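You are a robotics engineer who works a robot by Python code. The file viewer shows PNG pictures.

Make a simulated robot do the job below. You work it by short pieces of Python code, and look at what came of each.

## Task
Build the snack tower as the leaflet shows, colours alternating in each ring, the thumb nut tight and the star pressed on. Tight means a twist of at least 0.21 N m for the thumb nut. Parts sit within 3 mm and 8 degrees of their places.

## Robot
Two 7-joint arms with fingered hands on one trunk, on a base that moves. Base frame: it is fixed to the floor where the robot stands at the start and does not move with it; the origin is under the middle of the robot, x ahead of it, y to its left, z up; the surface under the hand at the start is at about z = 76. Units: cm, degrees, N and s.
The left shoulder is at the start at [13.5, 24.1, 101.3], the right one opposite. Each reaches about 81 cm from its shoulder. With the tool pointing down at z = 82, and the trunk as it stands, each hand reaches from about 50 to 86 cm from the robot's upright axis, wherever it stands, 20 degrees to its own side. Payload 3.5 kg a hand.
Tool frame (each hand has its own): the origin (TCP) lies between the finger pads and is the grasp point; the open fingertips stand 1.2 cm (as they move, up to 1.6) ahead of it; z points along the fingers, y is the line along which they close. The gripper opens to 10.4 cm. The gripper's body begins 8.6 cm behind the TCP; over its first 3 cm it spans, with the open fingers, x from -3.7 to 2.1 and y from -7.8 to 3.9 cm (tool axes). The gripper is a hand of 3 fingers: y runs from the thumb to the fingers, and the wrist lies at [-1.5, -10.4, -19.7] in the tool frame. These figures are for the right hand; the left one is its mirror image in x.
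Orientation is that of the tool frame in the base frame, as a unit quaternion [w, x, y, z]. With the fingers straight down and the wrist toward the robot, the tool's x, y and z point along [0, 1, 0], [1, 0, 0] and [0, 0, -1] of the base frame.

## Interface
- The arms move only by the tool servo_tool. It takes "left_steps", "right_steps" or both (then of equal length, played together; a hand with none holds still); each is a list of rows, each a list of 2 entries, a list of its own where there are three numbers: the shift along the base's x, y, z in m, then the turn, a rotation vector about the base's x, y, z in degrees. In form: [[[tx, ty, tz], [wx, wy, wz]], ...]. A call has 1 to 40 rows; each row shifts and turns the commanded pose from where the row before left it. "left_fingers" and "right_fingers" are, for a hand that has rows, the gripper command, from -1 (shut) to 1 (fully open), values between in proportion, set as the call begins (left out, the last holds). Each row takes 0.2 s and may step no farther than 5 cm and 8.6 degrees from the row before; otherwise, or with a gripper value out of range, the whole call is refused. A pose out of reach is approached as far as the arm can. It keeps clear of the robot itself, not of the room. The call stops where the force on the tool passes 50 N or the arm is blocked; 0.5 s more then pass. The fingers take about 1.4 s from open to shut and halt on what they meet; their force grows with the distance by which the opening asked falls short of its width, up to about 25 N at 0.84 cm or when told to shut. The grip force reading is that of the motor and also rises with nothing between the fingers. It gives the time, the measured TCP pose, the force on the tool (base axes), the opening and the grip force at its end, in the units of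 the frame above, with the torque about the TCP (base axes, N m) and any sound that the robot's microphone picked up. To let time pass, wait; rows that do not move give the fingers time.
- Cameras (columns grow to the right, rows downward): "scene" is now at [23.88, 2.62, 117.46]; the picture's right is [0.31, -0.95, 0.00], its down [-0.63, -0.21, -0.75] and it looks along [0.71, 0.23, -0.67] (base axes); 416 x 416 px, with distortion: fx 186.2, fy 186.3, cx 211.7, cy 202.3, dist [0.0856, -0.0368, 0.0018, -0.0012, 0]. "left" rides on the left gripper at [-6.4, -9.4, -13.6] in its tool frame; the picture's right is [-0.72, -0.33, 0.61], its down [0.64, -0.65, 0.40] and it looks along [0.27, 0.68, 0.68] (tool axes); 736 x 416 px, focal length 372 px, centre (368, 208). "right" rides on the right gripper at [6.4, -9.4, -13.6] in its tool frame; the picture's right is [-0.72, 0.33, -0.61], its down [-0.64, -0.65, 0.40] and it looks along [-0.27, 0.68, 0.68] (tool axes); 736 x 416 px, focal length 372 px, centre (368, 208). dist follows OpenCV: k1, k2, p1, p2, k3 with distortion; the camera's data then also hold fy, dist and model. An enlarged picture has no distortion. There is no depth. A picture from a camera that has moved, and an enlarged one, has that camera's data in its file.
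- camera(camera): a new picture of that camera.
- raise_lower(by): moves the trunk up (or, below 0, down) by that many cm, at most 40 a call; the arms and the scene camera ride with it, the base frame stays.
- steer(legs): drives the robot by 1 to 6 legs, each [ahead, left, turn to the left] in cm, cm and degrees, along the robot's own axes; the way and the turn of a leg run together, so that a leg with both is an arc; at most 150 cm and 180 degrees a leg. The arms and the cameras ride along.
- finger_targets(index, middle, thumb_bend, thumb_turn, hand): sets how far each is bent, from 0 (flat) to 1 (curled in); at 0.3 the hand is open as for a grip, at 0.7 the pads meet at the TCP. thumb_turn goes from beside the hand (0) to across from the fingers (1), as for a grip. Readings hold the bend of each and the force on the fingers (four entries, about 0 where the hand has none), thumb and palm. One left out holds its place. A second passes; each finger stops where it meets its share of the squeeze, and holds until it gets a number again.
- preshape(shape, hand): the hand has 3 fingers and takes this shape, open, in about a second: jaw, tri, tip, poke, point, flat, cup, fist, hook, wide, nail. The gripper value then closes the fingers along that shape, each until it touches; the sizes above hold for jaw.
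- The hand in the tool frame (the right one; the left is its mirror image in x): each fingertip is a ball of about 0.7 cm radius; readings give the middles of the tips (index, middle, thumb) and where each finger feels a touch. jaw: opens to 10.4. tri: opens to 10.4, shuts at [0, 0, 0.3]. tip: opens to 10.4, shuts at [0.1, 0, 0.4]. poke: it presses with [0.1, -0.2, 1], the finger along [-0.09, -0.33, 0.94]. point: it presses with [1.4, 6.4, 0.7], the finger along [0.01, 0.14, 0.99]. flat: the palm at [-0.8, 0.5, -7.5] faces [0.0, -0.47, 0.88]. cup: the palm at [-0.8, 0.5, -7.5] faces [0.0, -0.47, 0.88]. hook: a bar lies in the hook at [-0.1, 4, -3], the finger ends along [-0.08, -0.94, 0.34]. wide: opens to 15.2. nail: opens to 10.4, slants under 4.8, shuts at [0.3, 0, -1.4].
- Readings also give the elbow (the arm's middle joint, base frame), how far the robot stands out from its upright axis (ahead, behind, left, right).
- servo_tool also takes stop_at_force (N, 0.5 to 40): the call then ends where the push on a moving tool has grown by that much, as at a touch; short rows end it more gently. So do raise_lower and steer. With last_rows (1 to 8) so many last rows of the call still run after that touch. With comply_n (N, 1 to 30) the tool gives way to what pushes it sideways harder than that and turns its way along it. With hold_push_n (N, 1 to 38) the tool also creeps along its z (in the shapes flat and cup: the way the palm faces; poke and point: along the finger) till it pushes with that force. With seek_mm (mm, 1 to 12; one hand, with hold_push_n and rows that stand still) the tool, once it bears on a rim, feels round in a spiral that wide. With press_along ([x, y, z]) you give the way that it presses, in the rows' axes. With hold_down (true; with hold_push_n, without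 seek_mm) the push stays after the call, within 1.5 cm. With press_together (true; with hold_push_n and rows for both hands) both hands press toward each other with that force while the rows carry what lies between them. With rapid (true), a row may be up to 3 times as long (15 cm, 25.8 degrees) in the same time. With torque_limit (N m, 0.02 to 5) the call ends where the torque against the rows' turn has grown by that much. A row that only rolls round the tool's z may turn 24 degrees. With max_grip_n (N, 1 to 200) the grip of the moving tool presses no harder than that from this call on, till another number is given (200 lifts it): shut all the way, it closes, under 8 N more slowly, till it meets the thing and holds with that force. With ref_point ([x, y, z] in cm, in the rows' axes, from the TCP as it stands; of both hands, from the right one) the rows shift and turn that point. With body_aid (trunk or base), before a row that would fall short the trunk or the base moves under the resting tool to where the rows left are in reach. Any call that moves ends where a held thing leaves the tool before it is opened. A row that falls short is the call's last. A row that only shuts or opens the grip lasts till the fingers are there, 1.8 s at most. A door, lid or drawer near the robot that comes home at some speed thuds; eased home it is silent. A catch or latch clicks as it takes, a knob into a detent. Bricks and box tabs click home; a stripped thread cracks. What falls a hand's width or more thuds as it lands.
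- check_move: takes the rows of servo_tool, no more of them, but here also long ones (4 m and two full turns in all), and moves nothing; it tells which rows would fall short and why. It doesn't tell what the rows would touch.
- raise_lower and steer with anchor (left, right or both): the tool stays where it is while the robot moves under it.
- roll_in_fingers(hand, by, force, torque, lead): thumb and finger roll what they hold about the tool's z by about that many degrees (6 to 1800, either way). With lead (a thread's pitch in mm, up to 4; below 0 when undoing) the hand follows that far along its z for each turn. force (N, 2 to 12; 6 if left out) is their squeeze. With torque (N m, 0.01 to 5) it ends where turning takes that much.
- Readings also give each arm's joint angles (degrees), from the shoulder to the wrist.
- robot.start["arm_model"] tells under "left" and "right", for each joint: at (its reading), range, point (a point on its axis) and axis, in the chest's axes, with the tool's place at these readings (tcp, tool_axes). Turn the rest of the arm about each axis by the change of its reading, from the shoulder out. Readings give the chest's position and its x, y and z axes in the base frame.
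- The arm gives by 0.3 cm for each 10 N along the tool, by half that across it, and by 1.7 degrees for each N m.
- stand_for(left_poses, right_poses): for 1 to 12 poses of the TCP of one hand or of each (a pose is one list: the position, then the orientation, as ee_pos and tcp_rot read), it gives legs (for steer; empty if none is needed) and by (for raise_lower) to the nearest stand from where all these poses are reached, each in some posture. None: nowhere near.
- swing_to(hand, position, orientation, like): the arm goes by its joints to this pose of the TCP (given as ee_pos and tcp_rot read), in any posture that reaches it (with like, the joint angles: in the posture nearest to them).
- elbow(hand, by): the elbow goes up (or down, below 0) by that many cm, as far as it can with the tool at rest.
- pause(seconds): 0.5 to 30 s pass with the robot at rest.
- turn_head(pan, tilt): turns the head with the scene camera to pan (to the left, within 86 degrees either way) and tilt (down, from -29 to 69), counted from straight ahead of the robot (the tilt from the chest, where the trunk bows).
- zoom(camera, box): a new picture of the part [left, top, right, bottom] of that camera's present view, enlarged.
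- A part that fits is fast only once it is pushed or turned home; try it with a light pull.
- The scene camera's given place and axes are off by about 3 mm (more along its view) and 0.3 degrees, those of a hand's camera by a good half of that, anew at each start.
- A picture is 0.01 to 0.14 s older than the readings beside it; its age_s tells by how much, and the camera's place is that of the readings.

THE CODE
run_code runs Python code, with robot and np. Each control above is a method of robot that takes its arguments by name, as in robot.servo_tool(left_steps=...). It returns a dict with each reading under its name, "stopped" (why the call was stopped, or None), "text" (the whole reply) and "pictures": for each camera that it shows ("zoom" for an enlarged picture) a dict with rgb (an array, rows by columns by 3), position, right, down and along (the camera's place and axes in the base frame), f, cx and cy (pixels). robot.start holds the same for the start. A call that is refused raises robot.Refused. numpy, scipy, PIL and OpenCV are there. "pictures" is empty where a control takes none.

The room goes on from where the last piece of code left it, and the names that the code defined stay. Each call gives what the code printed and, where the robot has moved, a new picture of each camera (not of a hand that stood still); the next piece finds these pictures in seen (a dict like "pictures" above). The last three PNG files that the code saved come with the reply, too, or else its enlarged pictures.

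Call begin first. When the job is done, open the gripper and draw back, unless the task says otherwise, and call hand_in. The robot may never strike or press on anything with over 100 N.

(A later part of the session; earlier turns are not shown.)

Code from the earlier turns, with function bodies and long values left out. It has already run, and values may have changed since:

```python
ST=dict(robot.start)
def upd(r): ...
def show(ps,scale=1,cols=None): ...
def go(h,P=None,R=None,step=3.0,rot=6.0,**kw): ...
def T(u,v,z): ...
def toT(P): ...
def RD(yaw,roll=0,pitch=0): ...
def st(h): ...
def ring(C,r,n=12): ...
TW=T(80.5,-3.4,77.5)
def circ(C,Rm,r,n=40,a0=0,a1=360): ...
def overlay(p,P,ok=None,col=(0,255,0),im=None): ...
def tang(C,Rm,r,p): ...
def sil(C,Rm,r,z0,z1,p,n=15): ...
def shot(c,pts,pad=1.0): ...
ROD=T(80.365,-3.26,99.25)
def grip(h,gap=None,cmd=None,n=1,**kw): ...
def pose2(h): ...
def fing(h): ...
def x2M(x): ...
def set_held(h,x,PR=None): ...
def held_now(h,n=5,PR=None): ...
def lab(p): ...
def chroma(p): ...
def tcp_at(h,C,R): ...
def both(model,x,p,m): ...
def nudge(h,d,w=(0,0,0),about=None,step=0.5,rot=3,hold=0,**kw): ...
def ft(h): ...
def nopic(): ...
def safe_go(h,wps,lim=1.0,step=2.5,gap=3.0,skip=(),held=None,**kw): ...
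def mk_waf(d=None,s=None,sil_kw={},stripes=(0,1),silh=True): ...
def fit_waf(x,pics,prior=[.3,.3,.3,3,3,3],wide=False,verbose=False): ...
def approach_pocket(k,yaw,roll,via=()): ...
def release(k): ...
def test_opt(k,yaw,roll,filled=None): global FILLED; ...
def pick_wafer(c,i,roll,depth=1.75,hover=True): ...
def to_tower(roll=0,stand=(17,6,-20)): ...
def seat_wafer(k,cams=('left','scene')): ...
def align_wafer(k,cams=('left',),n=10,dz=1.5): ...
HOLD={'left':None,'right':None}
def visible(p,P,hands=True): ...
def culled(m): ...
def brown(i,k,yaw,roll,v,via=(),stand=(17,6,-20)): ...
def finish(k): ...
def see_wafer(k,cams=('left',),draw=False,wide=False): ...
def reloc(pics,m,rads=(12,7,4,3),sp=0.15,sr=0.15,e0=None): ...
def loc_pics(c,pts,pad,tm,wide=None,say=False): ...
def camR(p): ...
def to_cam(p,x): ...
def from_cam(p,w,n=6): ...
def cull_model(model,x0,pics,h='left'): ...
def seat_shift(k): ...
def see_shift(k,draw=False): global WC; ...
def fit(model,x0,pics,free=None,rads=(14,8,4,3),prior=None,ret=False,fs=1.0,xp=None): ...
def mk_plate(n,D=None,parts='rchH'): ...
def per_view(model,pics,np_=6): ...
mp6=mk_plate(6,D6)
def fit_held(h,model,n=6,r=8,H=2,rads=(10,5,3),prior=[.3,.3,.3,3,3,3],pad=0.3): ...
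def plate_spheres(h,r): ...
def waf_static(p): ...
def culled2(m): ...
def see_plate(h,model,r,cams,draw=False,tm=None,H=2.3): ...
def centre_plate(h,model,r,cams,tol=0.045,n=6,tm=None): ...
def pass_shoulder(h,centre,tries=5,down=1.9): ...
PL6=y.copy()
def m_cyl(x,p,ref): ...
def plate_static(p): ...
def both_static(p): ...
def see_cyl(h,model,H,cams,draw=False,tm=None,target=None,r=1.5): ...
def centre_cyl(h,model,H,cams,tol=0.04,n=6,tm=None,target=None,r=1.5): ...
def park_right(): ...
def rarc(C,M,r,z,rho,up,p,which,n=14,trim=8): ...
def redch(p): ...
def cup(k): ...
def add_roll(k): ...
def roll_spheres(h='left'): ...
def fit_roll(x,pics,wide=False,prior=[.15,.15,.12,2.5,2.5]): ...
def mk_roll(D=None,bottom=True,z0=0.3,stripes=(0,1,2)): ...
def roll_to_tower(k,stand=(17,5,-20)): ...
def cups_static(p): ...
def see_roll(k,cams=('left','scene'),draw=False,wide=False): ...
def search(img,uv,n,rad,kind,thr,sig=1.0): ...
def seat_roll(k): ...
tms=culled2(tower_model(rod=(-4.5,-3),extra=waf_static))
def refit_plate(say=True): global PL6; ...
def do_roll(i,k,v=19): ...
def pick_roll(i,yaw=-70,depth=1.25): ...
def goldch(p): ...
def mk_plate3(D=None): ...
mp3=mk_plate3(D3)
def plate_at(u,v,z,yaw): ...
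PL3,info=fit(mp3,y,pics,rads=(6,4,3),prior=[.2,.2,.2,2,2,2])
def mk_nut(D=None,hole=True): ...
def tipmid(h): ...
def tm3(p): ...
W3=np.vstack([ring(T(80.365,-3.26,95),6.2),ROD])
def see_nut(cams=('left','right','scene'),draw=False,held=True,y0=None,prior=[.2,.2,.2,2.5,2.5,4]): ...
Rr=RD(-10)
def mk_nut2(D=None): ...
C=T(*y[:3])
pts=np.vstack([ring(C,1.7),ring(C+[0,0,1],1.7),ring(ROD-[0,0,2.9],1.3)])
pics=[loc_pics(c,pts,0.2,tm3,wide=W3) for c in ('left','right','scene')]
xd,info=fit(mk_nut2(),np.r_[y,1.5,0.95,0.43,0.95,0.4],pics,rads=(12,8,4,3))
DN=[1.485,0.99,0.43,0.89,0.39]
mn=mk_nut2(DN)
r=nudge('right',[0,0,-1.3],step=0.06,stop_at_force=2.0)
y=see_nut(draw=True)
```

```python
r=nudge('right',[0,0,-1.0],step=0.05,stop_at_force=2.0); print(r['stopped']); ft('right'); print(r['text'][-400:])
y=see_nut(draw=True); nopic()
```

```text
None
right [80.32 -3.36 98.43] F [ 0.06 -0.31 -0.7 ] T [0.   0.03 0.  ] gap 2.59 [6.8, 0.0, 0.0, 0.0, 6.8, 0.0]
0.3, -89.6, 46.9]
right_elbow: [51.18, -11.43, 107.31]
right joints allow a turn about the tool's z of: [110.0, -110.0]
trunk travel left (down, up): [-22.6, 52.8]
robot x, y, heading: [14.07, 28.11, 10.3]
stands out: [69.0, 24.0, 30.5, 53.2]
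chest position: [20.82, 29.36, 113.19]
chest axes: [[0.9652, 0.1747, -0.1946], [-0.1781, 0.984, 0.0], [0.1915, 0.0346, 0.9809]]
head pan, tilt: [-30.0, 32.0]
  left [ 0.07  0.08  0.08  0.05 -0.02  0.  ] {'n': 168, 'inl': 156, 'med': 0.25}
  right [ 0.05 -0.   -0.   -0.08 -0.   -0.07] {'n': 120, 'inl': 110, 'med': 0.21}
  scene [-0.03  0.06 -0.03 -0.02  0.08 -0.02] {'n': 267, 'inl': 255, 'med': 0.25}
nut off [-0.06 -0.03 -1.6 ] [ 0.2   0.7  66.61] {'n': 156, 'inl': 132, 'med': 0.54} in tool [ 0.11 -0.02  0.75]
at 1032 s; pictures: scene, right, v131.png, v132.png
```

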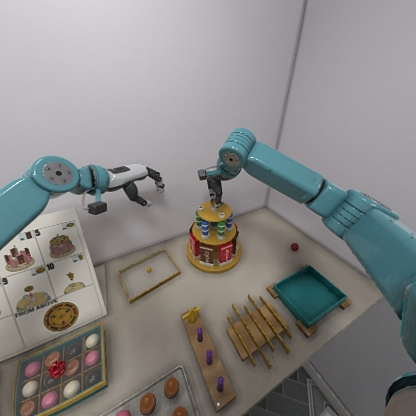

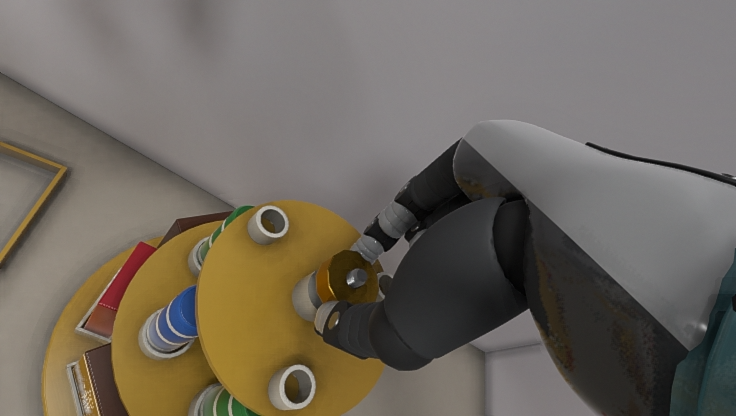

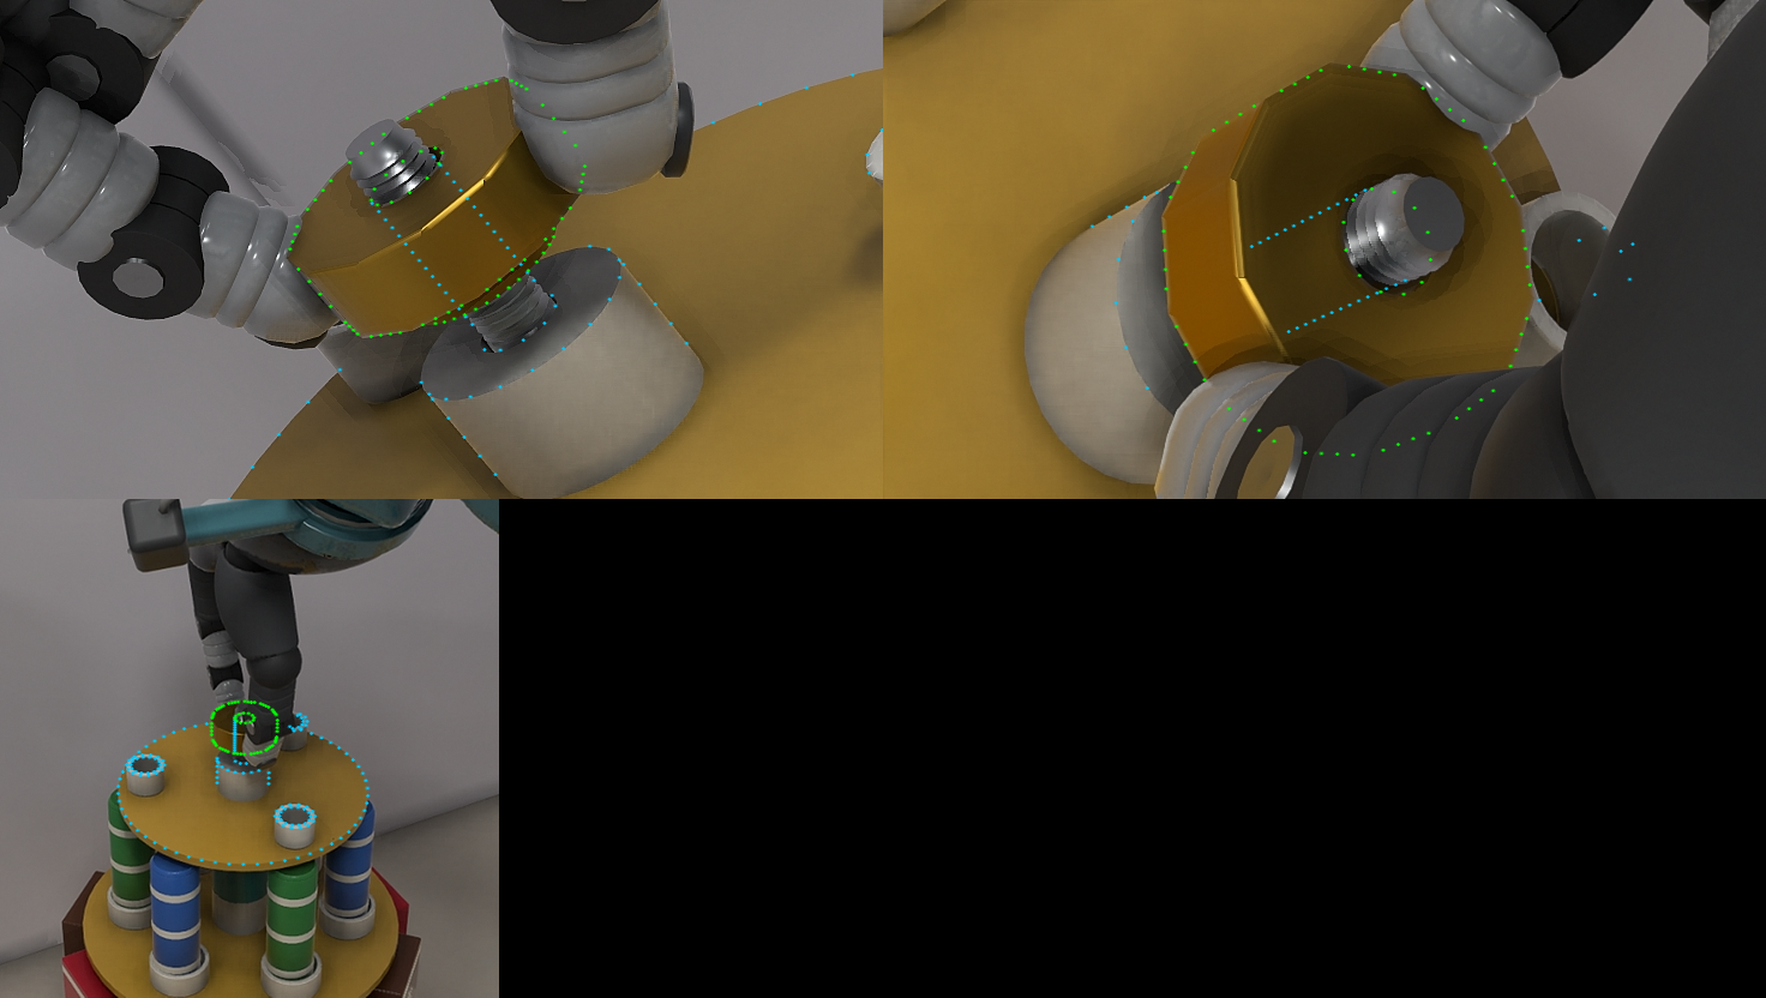

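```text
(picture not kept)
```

```python
nudge('right',[0.04,0.02,0],hold=1)
r=nudge('right',[0,0,-1.1],step=0.05,stop_at_force=2.0); print(r['stopped']); ft('right')
y=see_nut(draw=True); print('gap under collar',y[2]-0.39-(PL3[2]+1.90)); nopic()
```

```text
STOPPED: stopped in row 13 (right hand): the force on the tool changed by as much as was asked; the commanded pose now lies on the row's line, as far along as the tool got
stopped in row 13 (right hand): the force on the tool changed by as much as was asked; the commanded pose now lies on the row's line, as far along as the tool got
right [80.34 -3.42 98.  ] F [0.04 0.3  1.4 ] T [0.01 0.01 0.02] gap 2.61 [7.1, 0.0, 0.0, 0.0, 7.0, 0.0]
  left [ 0.06  0.07  0.08  0.04 -0.    0.01] {'n': 172, 'inl': 149, 'med': 0.3}
  right [ 0.02 -0.07 -0.   -0.03 -0.   -0.04] {'n': 134, 'inl': 119, 'med': 0.29}
  scene [-0.02  0.05 -0.01 -0.02  0.07  0.01] {'n': 264, 'inl': 250, 'med': 0.26}
nut off [-0.02 -0.   -1.97] [ 0.42  0.08 66.58] {'n': 151, 'inl': 127, 'med': 0.46} in tool [0.19 0.02 0.71]
gap under collar 0.4447975722451787
at 1036 s; pictures: scene, right, v133.png, v134.png
```

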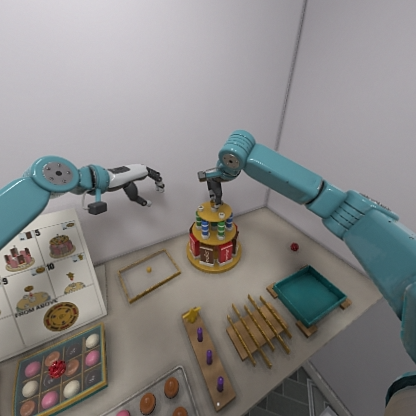

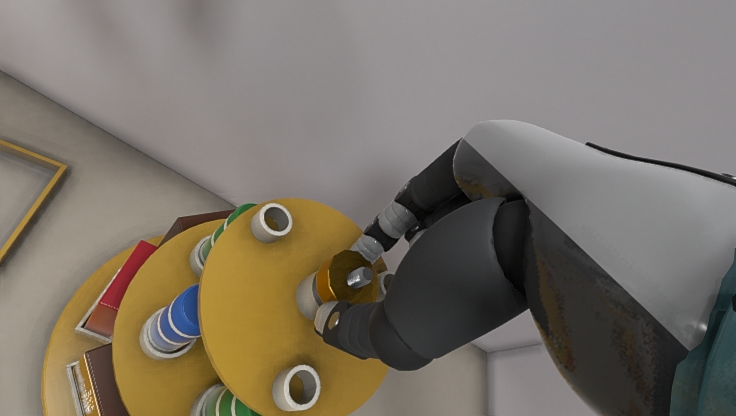

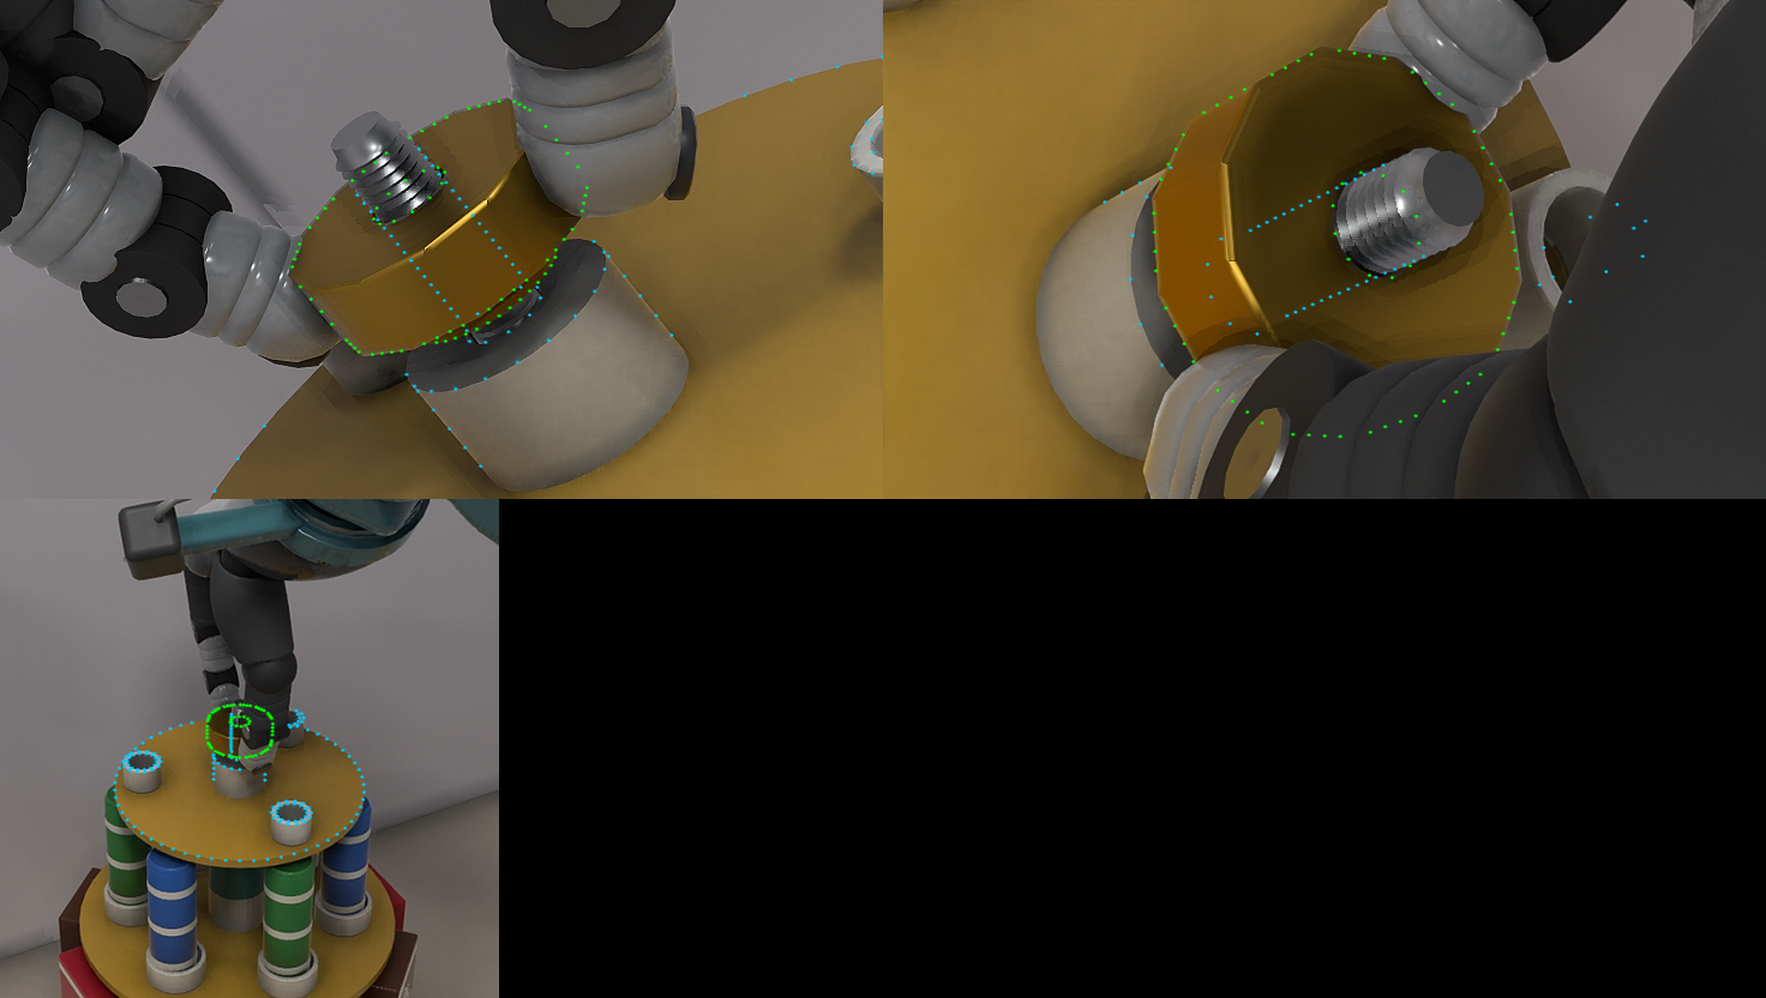

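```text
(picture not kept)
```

```python
yn=y.copy()
grip('right',gap=3.7,n=3); fing('right')
y=see_nut(held=False,y0=yn)
P,R=pose2('right'); tgt=T(80.365,-3.26,y[2]+0.5+0.36); d=toT(tgt-P); print(d)
nudge('right',d,hold=2); ft('right')
r=upd(robot.roll_in_fingers(hand='right',by=180,force=5,torque=0.08,lead=1.25)); print(r['stopped']); print(r['text'][:700]); fing('right'); ft('right')
yn=y.copy(); yn[2]-=0.05
def nut_any(y0,draw=False):
    C=T(*y0[:3]); pts=np.vstack([ring(C,1.7),ring(C+[0,0,1],1.7),ring(ROD-[0,0,2.9],1.3),ROD])
    pics=[loc_pics(c,pts,0.2,tm3,wide=W3) for c in ('left','right','scene')]
    res=[]
    for a in (0,10,20):
        y1=np.array(y0,float); y1[5]=a
        y,info=fit(mn,y1,pics,rads=(10,6,4,3),prior=[.1,.1,.2,2,2,20]); res.append((info['inl'],-info['med'],y,info))
    res.sort(key=lambda t:t[:2],reverse=True); y,info=res[0][2:]
    print('nut',y[:3]-toT(ROD),y[3:5],y[5]%30,info,'gap under collar %.3f'%(y[2]-0.39-(PL3[2]+1.90)))
    if draw: show([both(mn,y,p,tm3) for p in pics[:2]],1.2,cols=2)
    return y
yn=nut_any(yn,True); nopic()
```

```text
right gap 3.81 grip 0.0 ff [0.1, 0.0, 0.1, 0.0, 0.0, 0.1] tips [[0.04, 2.59, 0.38], [-0.78, -0.43, -4.83], [0.01, -2.66, 0.31]] F [0.3, 0.5, -0.9]
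nut off [-0.01  0.   -1.97] [ 0.41 -0.11 66.98] {'n': 177, 'inl': 151, 'med': 0.55} in tool [0.19 0.02 0.69]
[0.07 0.18 0.17]
right [80.26 -3.17 98.17] F [ 0.31  0.06 -0.2 ] T [ 0.01 -0.02  0.  ] gap 3.82 [0.1, 0.1, 0.0, 0.0, 0.0, 0.1]
None
time_s: 1053.3
left_ee_pos: [80.91, 26.55, 103.49]
left_tcp_rot: [0.248, 0.926, 0.277, 0.072]
left_force: [-0.1, -0.7, -0.4]
left_mean force: [-0.05, -0.12, 0.03]
left_ft_torque: [-0.02, 0.01, 0.01]
left_finger_gap: 3.52
left_gripper_force: 0.1
left_shape: jaw
left_bend: [0.57, 0.56, 0.57, 1.0]
left_finger forces: [0.0, 0.1, 0.0, 0.0, 0.0, 0.1]
left_fingertips: [[-0.6, 2.43, 0.36], [1.02, 2.51, 0.39], [-0.01, -2.66, 0.34]]
left_joint angles: [91.4, 1.2, -61.6, 53.4, 92.9, -43.9, -29.7]
left_elbow: [48.4, 56.79, 109.0]
right_ee_pos: [79.89, 8.44, 98.17]
right_tcp_rot: [0.001, 0.716, 0.698, 0.0]
right_force: [-0.9, -0.1, -0.1]
right_mean force: [-0.28, 0.21, 0.19]
right_ft_torque: [0.02, 0.01,
right gap 2.73 grip 0.1 ff [0.0, 0.0, 0.1, 0.0, 0.0, 0.0] tips [[0.9, 2.13, 0.4], [-0.77, -0.46, -4.92], [-0.88, -2.13, 0.28]] F [-0.9, -0.1, -0.1]
right [80.27 -3.18 98.17] F [-0.91  0.03 -0.1 ] T [ 0.02  0.01 -0.01] gap 2.73 [0.0, 0.0, 0.1, 0.0, 0.0, 0.0]
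nut [-0.01  0.   -2.05] [0.34 0.01] 13.636316341680944 {'n': 178, 'inl': 149, 'med': 0.39} gap under collar 0.371
at 1053 s; pictures: scene, v135.png, v136.png
```

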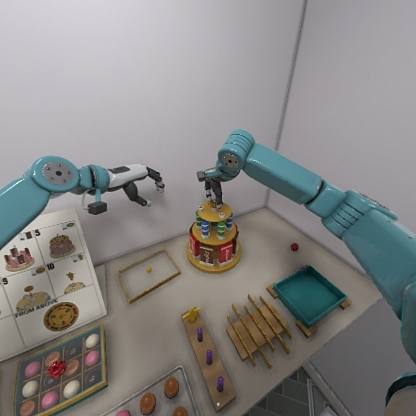

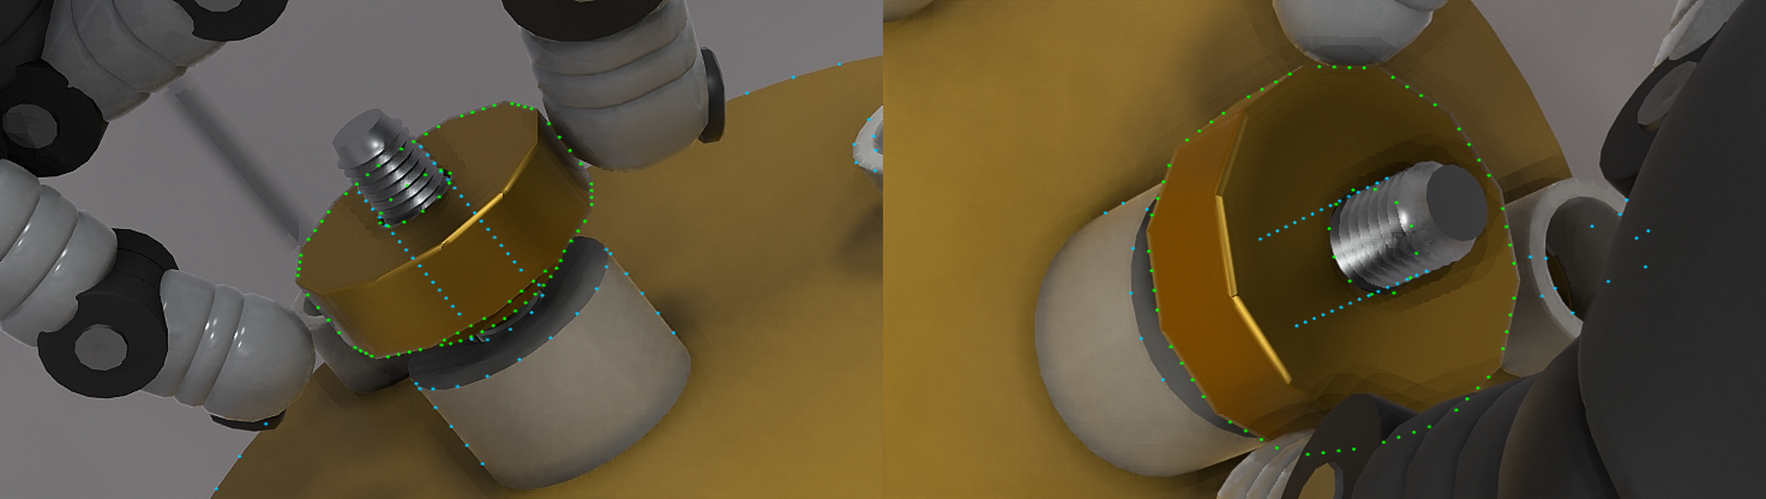

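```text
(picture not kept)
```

```python
print({k:v for k,v in r.items() if k not in ('pictures','text') and not k.startswith('left_') and not k.startswith('right_')})
print(r['text'][-500:])
r=upd(robot.roll_in_fingers(hand='right',by=540,force=5,torque=0.06,lead=1.25)); print(r['stopped'])
print({k:v for k,v in r.items() if k not in ('pictures','text') and not k.startswith('left_') and not k.startswith('right_')}); fing('right'); ft('right')
yn[2]-=0.2; yn=nut_any(yn,True); nopic()
```

```text
{'stopped': None, 'time_s': 1053.3, 'trunk travel left (down, up)': [-22.6, 52.8], 'robot x, y, heading': [14.07, 28.11, 10.3], 'stands out': [69.0, 24.0, 30.5, 53.1], 'chest position': [20.82, 29.36, 113.19], 'chest axes': [[0.9652, 0.1748, -0.1945], [-0.1782, 0.984, 0.0], [0.1914, 0.0347, 0.9809]], 'head pan, tilt': [-30.0, 32.0], 'fingers rolled': 183.0, 'strokes': 6}
0]
right_fingertips: [[0.9, 2.13, 0.4], [-0.77, -0.46, -4.92], [-0.88, -2.13, 0.28]]
right_joint angles: [81.1, 49.1, -51.7, 97.4, 49.9, -89.5, 47.2]
right_elbow: [51.28, -11.06, 106.79]
trunk travel left (down, up): [-22.6, 52.8]
robot x, y, heading: [14.07, 28.11, 10.3]
stands out: [69.0, 24.0, 30.5, 53.1]
chest position: [20.82, 29.36, 113.19]
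chest axes: [[0.9652, 0.1748, -0.1945], [-0.1782, 0.984, 0.0], [0.1914, 0.0347, 0.9809]]
head pan, tilt: [-30.0, 32.0]
fingers rolled: 183.0
strokes: 6
None
{'stopped': None, 'time_s': 1085.5, 'trunk travel left (down, up)': [-22.6, 52.8], 'robot x, y, heading': [14.07, 28.11, 10.3], 'stands out': [69.0, 24.0, 30.5, 53.1], 'chest position': [20.82, 29.36, 113.19], 'chest axes': [[0.9652, 0.1748, -0.1945], [-0.1782, 0.984, 0.0], [0.1914, 0.0347, 0.9809]], 'head pan, tilt': [-30.0, 32.0], 'fingers rolled': 541.0, 'strokes': 15}
right gap 2.56 grip 0.1 ff [0.0, 0.0, 0.0, 0.0, 0.0, 0.1] tips [[0.92, 2.23, 0.39], [-0.94, -0.29, -4.9], [-1.1, -2.08, 0.38]] F [-1.1, 0.4, -0.1]
right [80.28 -3.18 97.89] F [-1.03  0.55 -0.1 ] T [0.01 0.01 0.01] gap 2.56 [0.0, 0.0, 0.0, 0.0, 0.0, 0.1]
nut [-0.01  0.   -2.26] [0.41 0.13] 18.64688217391044 {'n': 178, 'inl': 158, 'med': 0.3} gap under collar 0.153
at 1086 s; pictures: scene, v137.png, v138.png
```

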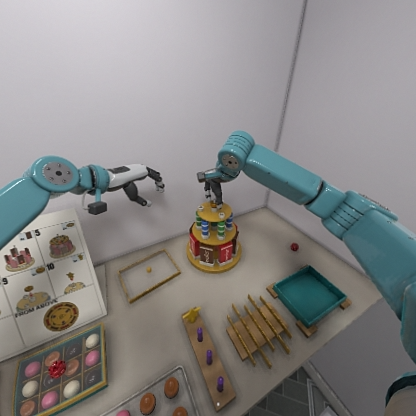

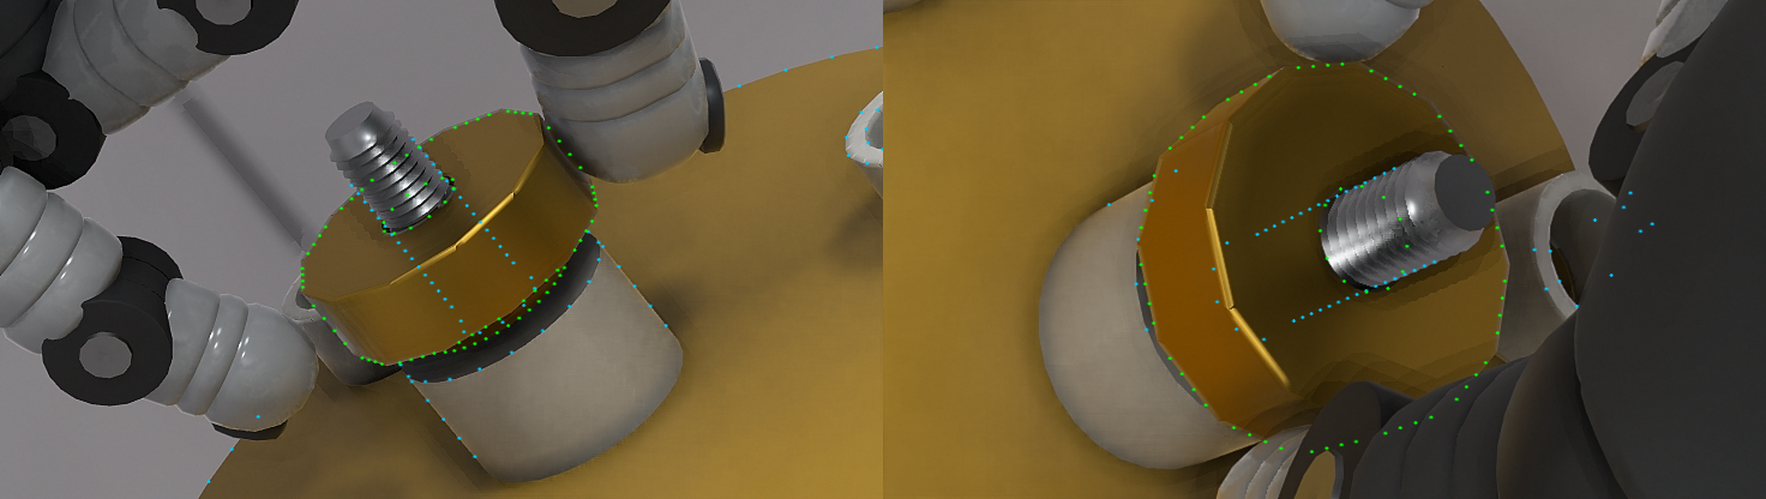

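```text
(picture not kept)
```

```python
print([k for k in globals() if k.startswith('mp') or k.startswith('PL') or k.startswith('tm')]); print(PL6)
def stack_yaw(cams=('left','scene','right'),draw=False):
    Wb=np.vstack([ring(TW+[0,0,1.5],9.5),ring(TW+[0,0,9],9)])
    pics=[loc_pics(c,np.vstack([ring(T(80.365,-3.26,94.5),6),ring(T(80.365,-3.26,87),8),ROD]),0.3,tms,wide=Wb,say=draw) for c in cams]
    a,i1=fit(mp3,PL3,pics,rads=(8,5,3),prior=[.2,.2,.2,2,2,6]); b,i2=fit(mp6,PL6,pics,rads=(8,5,3),prior=[.2,.2,.2,2,2,6])
    print('top',a,i1,'\nmid',b,i2)
    if draw: show([overlay(p,np.vstack([l[0] for l in mp6(b,p,b)]),im=both(mp3,a,p,tms)) for p in pics],1.0,cols=2)
    return a,b
a,b=stack_yaw(draw=True); nopic()
```

```text
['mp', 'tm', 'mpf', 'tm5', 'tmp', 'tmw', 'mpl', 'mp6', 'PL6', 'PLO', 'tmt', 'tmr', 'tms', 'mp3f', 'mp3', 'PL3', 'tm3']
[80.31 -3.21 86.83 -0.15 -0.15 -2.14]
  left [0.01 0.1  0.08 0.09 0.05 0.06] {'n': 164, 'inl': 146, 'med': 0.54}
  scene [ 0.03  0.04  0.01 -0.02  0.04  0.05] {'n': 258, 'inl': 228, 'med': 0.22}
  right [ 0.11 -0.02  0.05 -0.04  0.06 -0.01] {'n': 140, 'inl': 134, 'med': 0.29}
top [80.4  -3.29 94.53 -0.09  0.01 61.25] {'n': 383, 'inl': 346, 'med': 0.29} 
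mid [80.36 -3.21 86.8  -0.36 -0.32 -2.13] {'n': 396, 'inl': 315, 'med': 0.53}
at 1086 s; pictures: v139.png, v140.png
```

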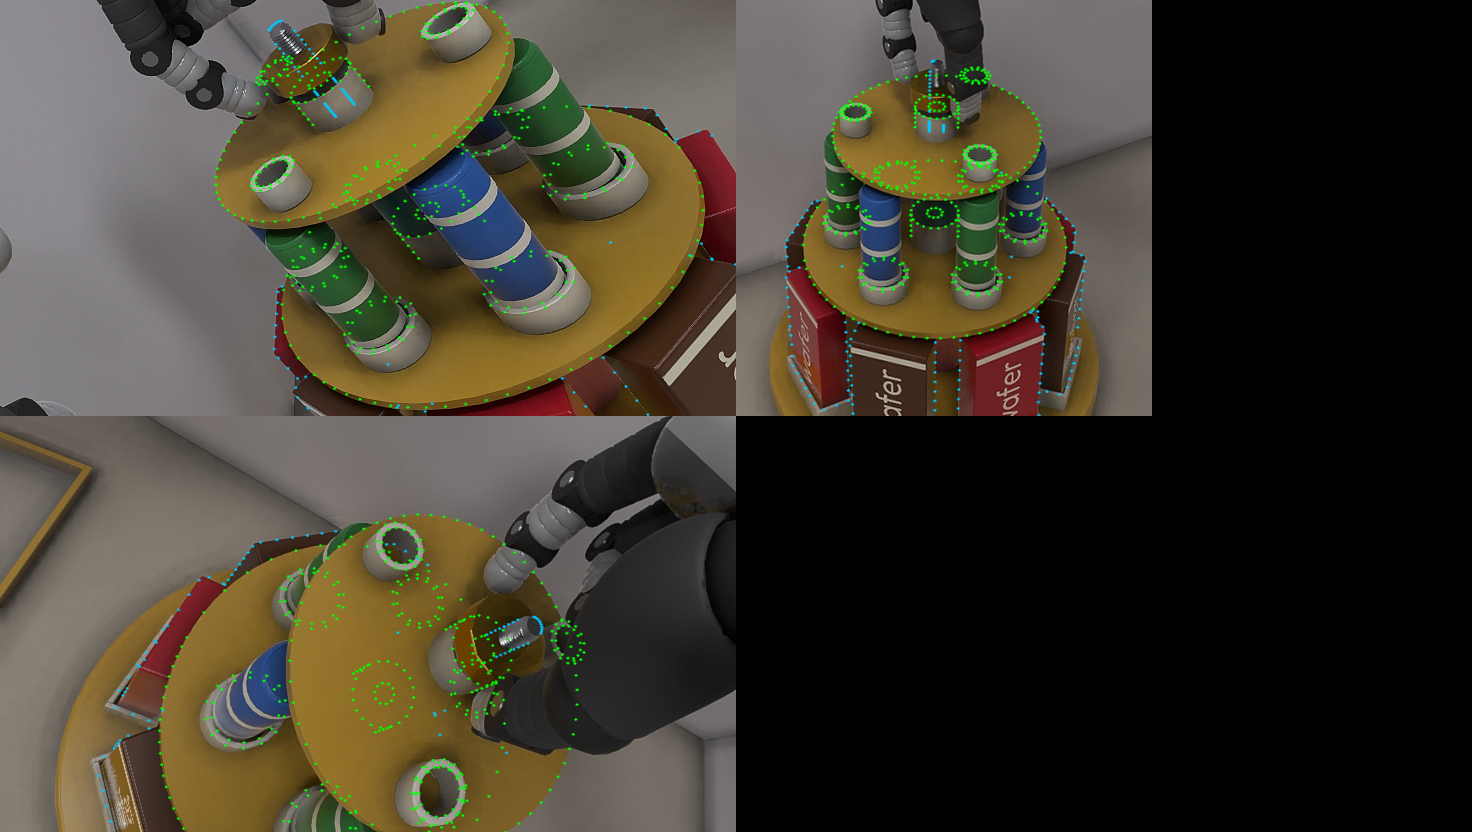

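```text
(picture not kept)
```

```python
def info_(r): return {k:v for k,v in r.items() if k not in ('pictures','text','trunk travel left (down, up)','robot x, y, heading','stands out','chest position','chest axes','head pan, tilt') and not k.startswith('left_') and not k.startswith('right_')}
for k,by in enumerate([150,75,75]):
    r=upd(robot.roll_in_fingers(hand='right',by=by,force=5,torque=0.06,lead=1.5)); print(info_(r))
    a,b=stack_yaw(cams=('scene','left'))
    if abs(a[5]-PL3[5])>0.7: break
    yn[2]-=0.03; yn=nut_any(yn,k==2)
    if r['stopped'] or r['fingers rolled']<by-10: break
nopic()
```

```text
{'stopped': None, 'time_s': 1098.7, 'fingers rolled': 148.0, 'strokes': 5}
top [80.42 -3.28 94.54 -0.1   0.01 61.29] {'n': 270, 'inl': 236, 'med': 0.34} 
mid [80.36 -3.21 86.81 -0.46 -0.26 -2.2 ] {'n': 303, 'inl': 234, 'med': 0.57}
nut [-0.01  0.   -2.33] [0.35 0.35] 1.4634756342172477 {'n': 178, 'inl': 165, 'med': 0.36} gap under collar 0.085
{'stopped': None, 'time_s': 1110.0, 'fingers rolled': 76.0, 'strokes': 4}
top [80.41 -3.28 94.54 -0.13 -0.01 61.22] {'n': 262, 'inl': 234, 'med': 0.31} 
mid [80.36 -3.21 86.8  -0.45 -0.28 -2.22] {'n': 304, 'inl': 237, 'med': 0.57}
nut [-0.01  0.01 -2.36] [0.37 0.06] 20.345694692880315 {'n': 176, 'inl': 157, 'med': 0.37} gap under collar 0.052
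{'stopped': None, 'time_s': 1119.0, 'fingers rolled': 72.0, 'strokes': 3}
top [80.41 -3.28 94.54 -0.15 -0.02 61.22] {'n': 261, 'inl': 238, 'med': 0.31} 
mid [80.35 -3.21 86.8  -0.42 -0.25 -2.21] {'n': 307, 'inl': 239, 'med': 0.58}
nut [-0.   0.  -2.4] [ 0.45 -0.1 ] 24.83715739380645 {'n': 165, 'inl': 144, 'med': 0.36} gap under collar 0.018
at 1119 s; pictures: scene, v141.png, v142.png
```

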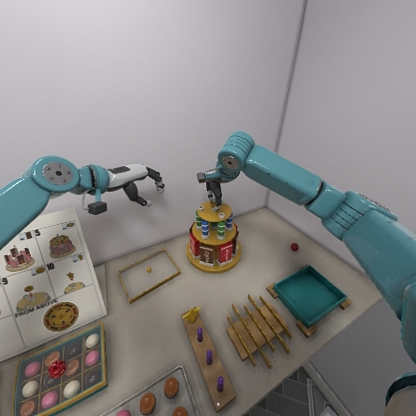

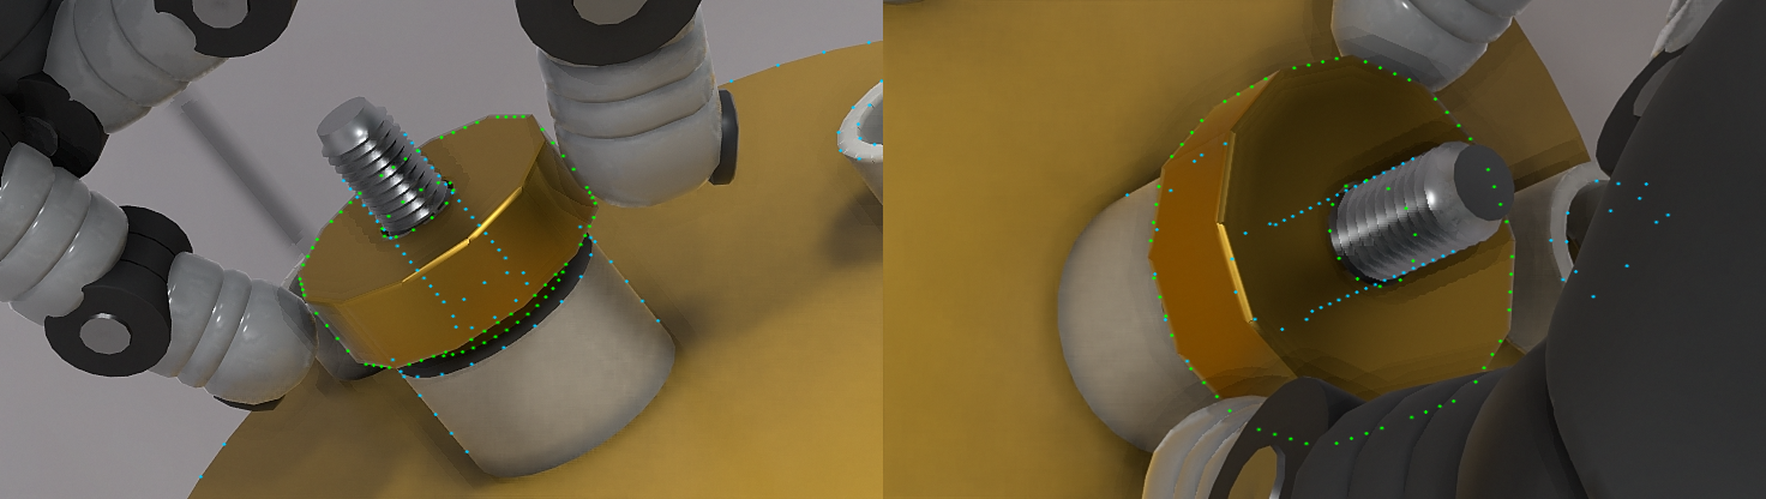

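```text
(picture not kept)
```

```python
HOLD['right']=None
upd(robot.preshape(shape='tip',hand='right')) if False else None
grip('right',gap=4.2,n=3); fing('right')
nudge('right',[0,0,3.6],step=0.5,stop_at_force=3); 
grip('right',gap=0.3,n=4,max_grip_n=4); fing('right')
a=PL3.copy(); ang=np.radians(61.25+120); cup=np.array([80.39+4.477*np.cos(ang),-3.28+4.477*np.sin(ang)]); print(cup)
Rr=RD(-10)
Pt=T(cup[0]-0.15,cup[1]-1.95,99.0)
go('right',T(cup[0]-0.15,cup[1]-1.95,101.3),Rr,step=1.0)
r=go('right',T(cup[0]-0.15,cup[1]-1.95,96.3),Rr,step=0.4,stop_at_force=2); print(r['stopped']); ft('right')
C=T(*cup,95.5); zs=[shot(c,ring(C,2.5),0.3) for c in('left','right','scene')]
show([z['rgb'] for z in zs],1.0,cols=2); nopic()
```

```text
right gap 3.89 grip 0.0 ff [0.0, 0.1, 0.1, 0.1, 0.1, 0.0] tips [[-0.05, 2.84, 0.39], [-0.91, -0.41, -4.68], [-0.02, -2.8, 0.35]] F [-0.2, -1.7, -0.2]
right gap 0.31 grip 0.1 ff [0.0, 0.0, 0.1, 0.0, 0.0, 0.1] tips [[0.08, 0.86, 0.35], [-0.91, -0.41, -4.68], [-0.03, -0.89, 0.24]] F [0.4, 0.0, 0.5]
[75.91 -3.38]
None
right [75.77 -5.18 96.27] F [ 0.37  0.45 -0.2 ] T [ 0.01  0.02 -0.01] gap 0.32 [0.0, 0.0, 0.0, 0.0, 0.0, 0.0]
at 1129 s; pictures: scene, right, v143.png, v144.png
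```

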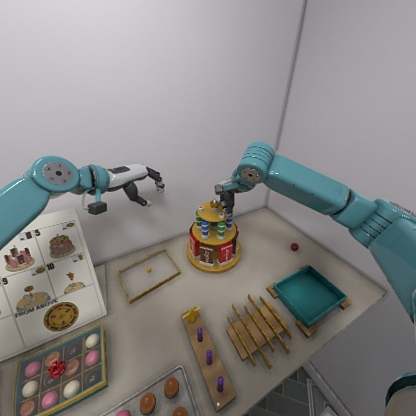

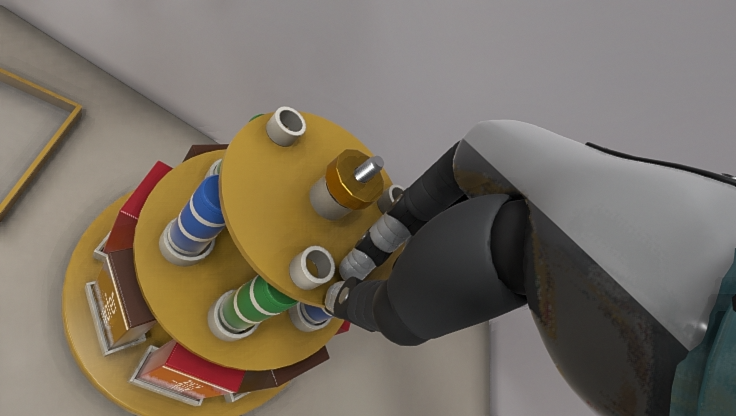

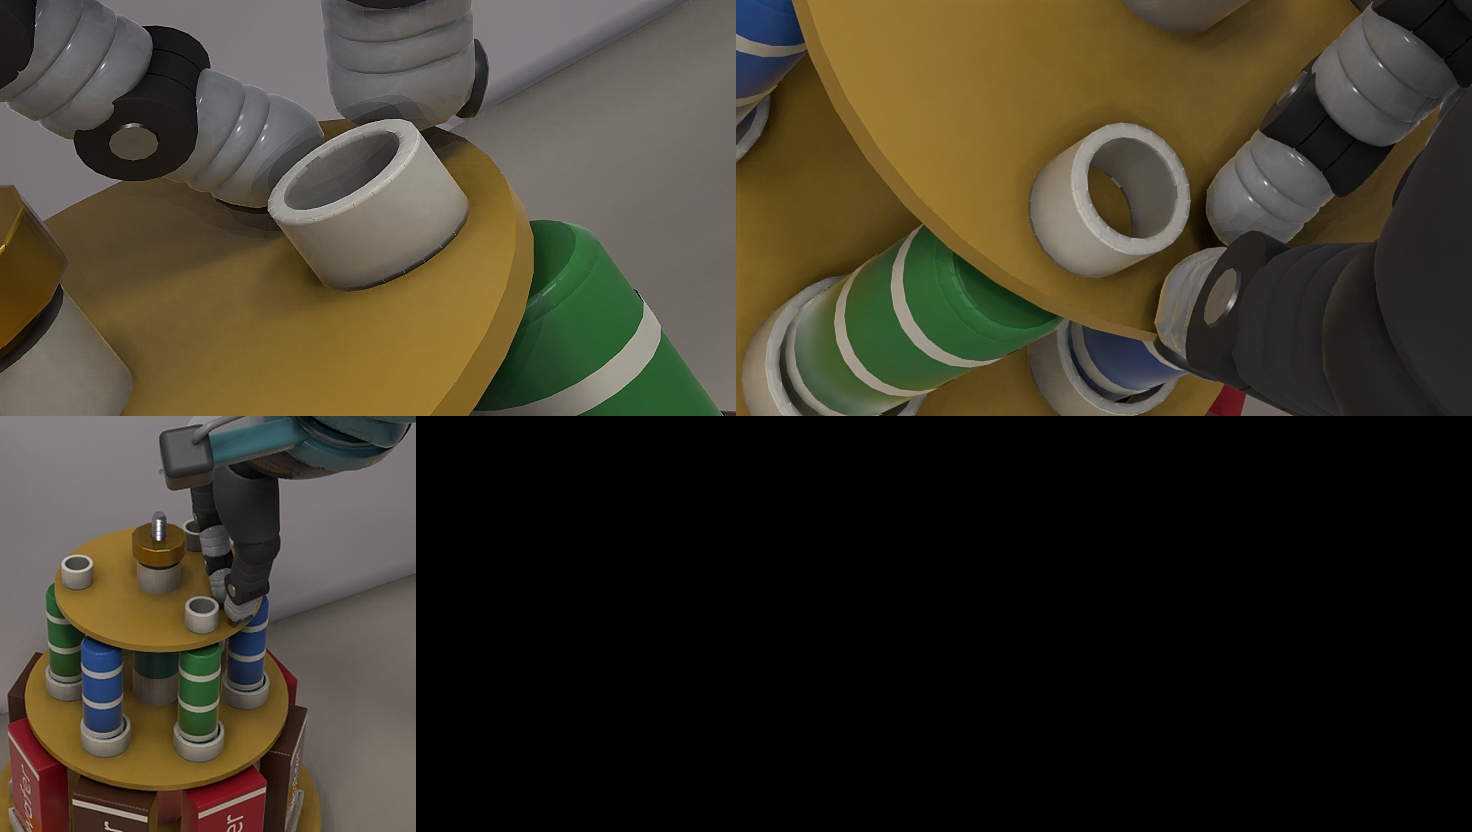

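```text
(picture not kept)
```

```python
for i in range(10):
    nudge('right',[0,0.07,0],hold=1)
    a,b=stack_yaw(cams=('scene','left')) if i>=1 else (PL3,PL6)
    ft('right')
    if a[5]<59.9 or np.hypot(*ST['right_force'][:2])>2.5: break
    PL3[5]=a[5]
nudge('right',[0,-0.4,0],step=0.2); nudge('right',[0,0,5],step=0.8)
a,b=stack_yaw(draw=True); nopic()
```

```text
right [75.88 -5.34 96.16] F [ 0.08 -0.11  0.9 ] T [ 0.01 -0.02  0.  ] gap 0.32 [0.1, 0.0, 0.0, 0.0, 0.1, 0.1]
top [80.41 -3.31 94.53 -0.18 -0.02 61.15] {'n': 264, 'inl': 242, 'med': 0.34} 
mid [80.35 -3.22 86.8  -0.43 -0.28 -2.24] {'n': 307, 'inl': 239, 'med': 0.58}
right [75.56 -5.18 96.12] F [-0.3   0.04  0.2 ] T [-0.02 -0.01  0.01] gap 0.32 [0.1, 0.0, 0.1, 0.1, 0.1, 0.0]
top [80.41 -3.3  94.53 -0.17 -0.04 61.2 ] {'n': 264, 'inl': 240, 'med': 0.33} 
mid [80.35 -3.22 86.8  -0.43 -0.28 -2.24] {'n': 307, 'inl': 237, 'med': 0.59}
right [75.74 -5.08 96.31] F [-0.44  0.47 -0.1 ] T [ 0.02 -0.   -0.01] gap 0.32 [0.0, 0.0, 0.0, 0.0, 0.0, 0.0]
top [80.4  -3.29 94.54 -0.16 -0.06 61.19] {'n': 259, 'inl': 235, 'med': 0.32} 
mid [80.35 -3.21 86.8  -0.42 -0.26 -2.22] {'n': 308, 'inl': 235, 'med': 0.57}
right [75.72 -4.96 96.12] F [ 0.08 -0.82  0.3 ] T [-0.01 -0.01 -0.03] gap 0.32 [0.0, 0.0, 0.0, 0.0, 0.0, 0.0]
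top [80.4  -3.28 94.54 -0.15 -0.05 61.18] {'n': 259, 'inl': 234, 'med': 0.33} 
mid [80.35 -3.21 86.81 -0.42 -0.27 -2.2 ] {'n': 306, 'inl': 236, 'med': 0.56}
right [75.72 -4.95 96.12] F [0.19 0.58 0.2 ] T [0.01 0.02 0.02] gap 0.32 [0.0, 0.0, 0.0, 0.0, 0.0, 0.0]
top [80.43 -3.28 94.53 -0.18 -0.01 60.42] {'n': 262, 'inl': 237, 'med': 0.34} 
mid [80.36 -3.21 86.81 -0.47 -0.26 -2.2 ] {'n': 306, 'inl': 239, 'med': 0.55}
right [75.76 -4.92 96.17] F [-0.08  0.11  0.7 ] T [ 0.02  0.02 -0.02] gap 0.32 [0.1, 0.0, 0.0, 0.0, 0.0, 0.0]
top [80.44 -3.28 94.52 -0.18 -0.05 59.79] {'n': 262, 'inl': 232, 'med': 0.37} 
mid [80.35 -3.22 86.8  -0.48 -0.29 -2.22] {'n': 301, 'inl': 238, 'med': 0.55}
right [75.74 -4.73 96.09] F [-0.52 -0.13  0.8 ] T [-0.01  0.01  0.02] gap 0.32 [0.0, 0.0, 0.0, 0.0, 0.0, 0.1]
  left [0.02 0.1  0.08 0.09 0.04 0.06] {'n': 162, 'inl': 140, 'med': 0.53}
  scene [ 0.01  0.04  0.01 -0.02  0.05  0.02] {'n': 290, 'inl': 247, 'med': 0.23}
  right [ 0.04 -0.02 -0.05 -0.1   0.01  0.  ] {'n': 257, 'inl': 235, 'med': 0.38}
top [80.42 -3.25 94.53 -0.09 -0.02 59.34] {'n': 435, 'inl': 401, 'med': 0.29} 
mid [80.35 -3.22 86.8  -0.46 -0.3  -2.21] {'n': 416, 'inl': 340, 'med': 0.48}
at 1135 s; pictures: scene, right, v145.png, v146.png
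```

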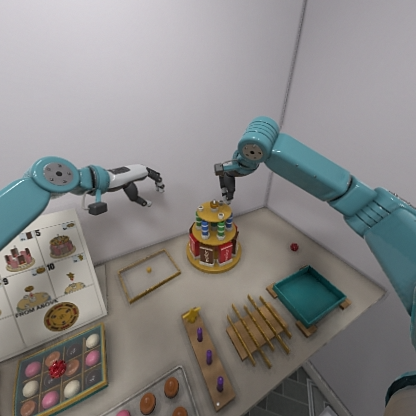

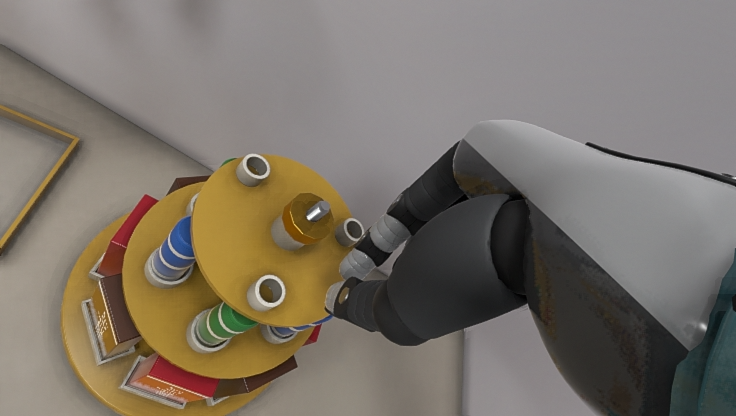

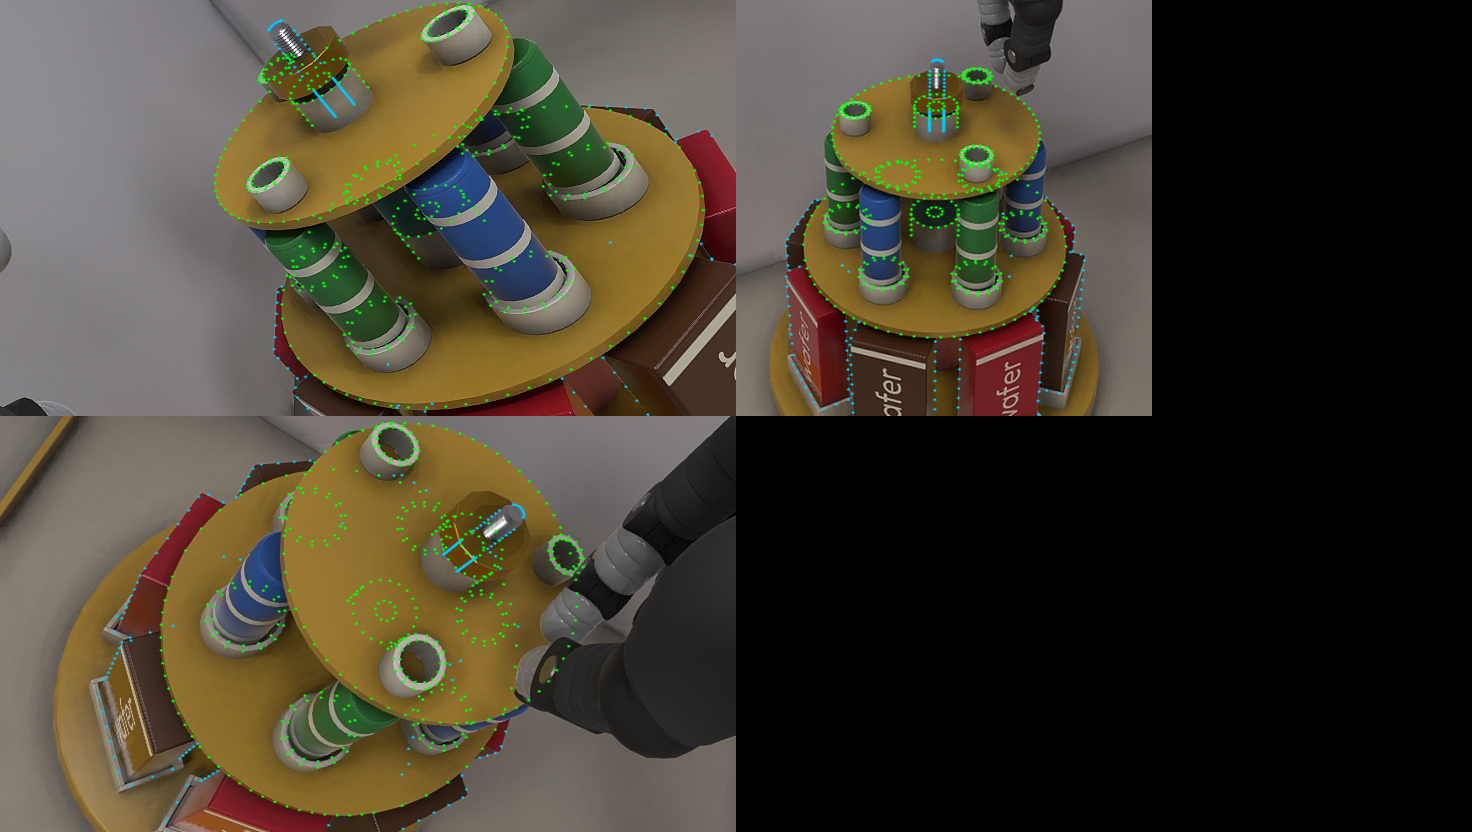

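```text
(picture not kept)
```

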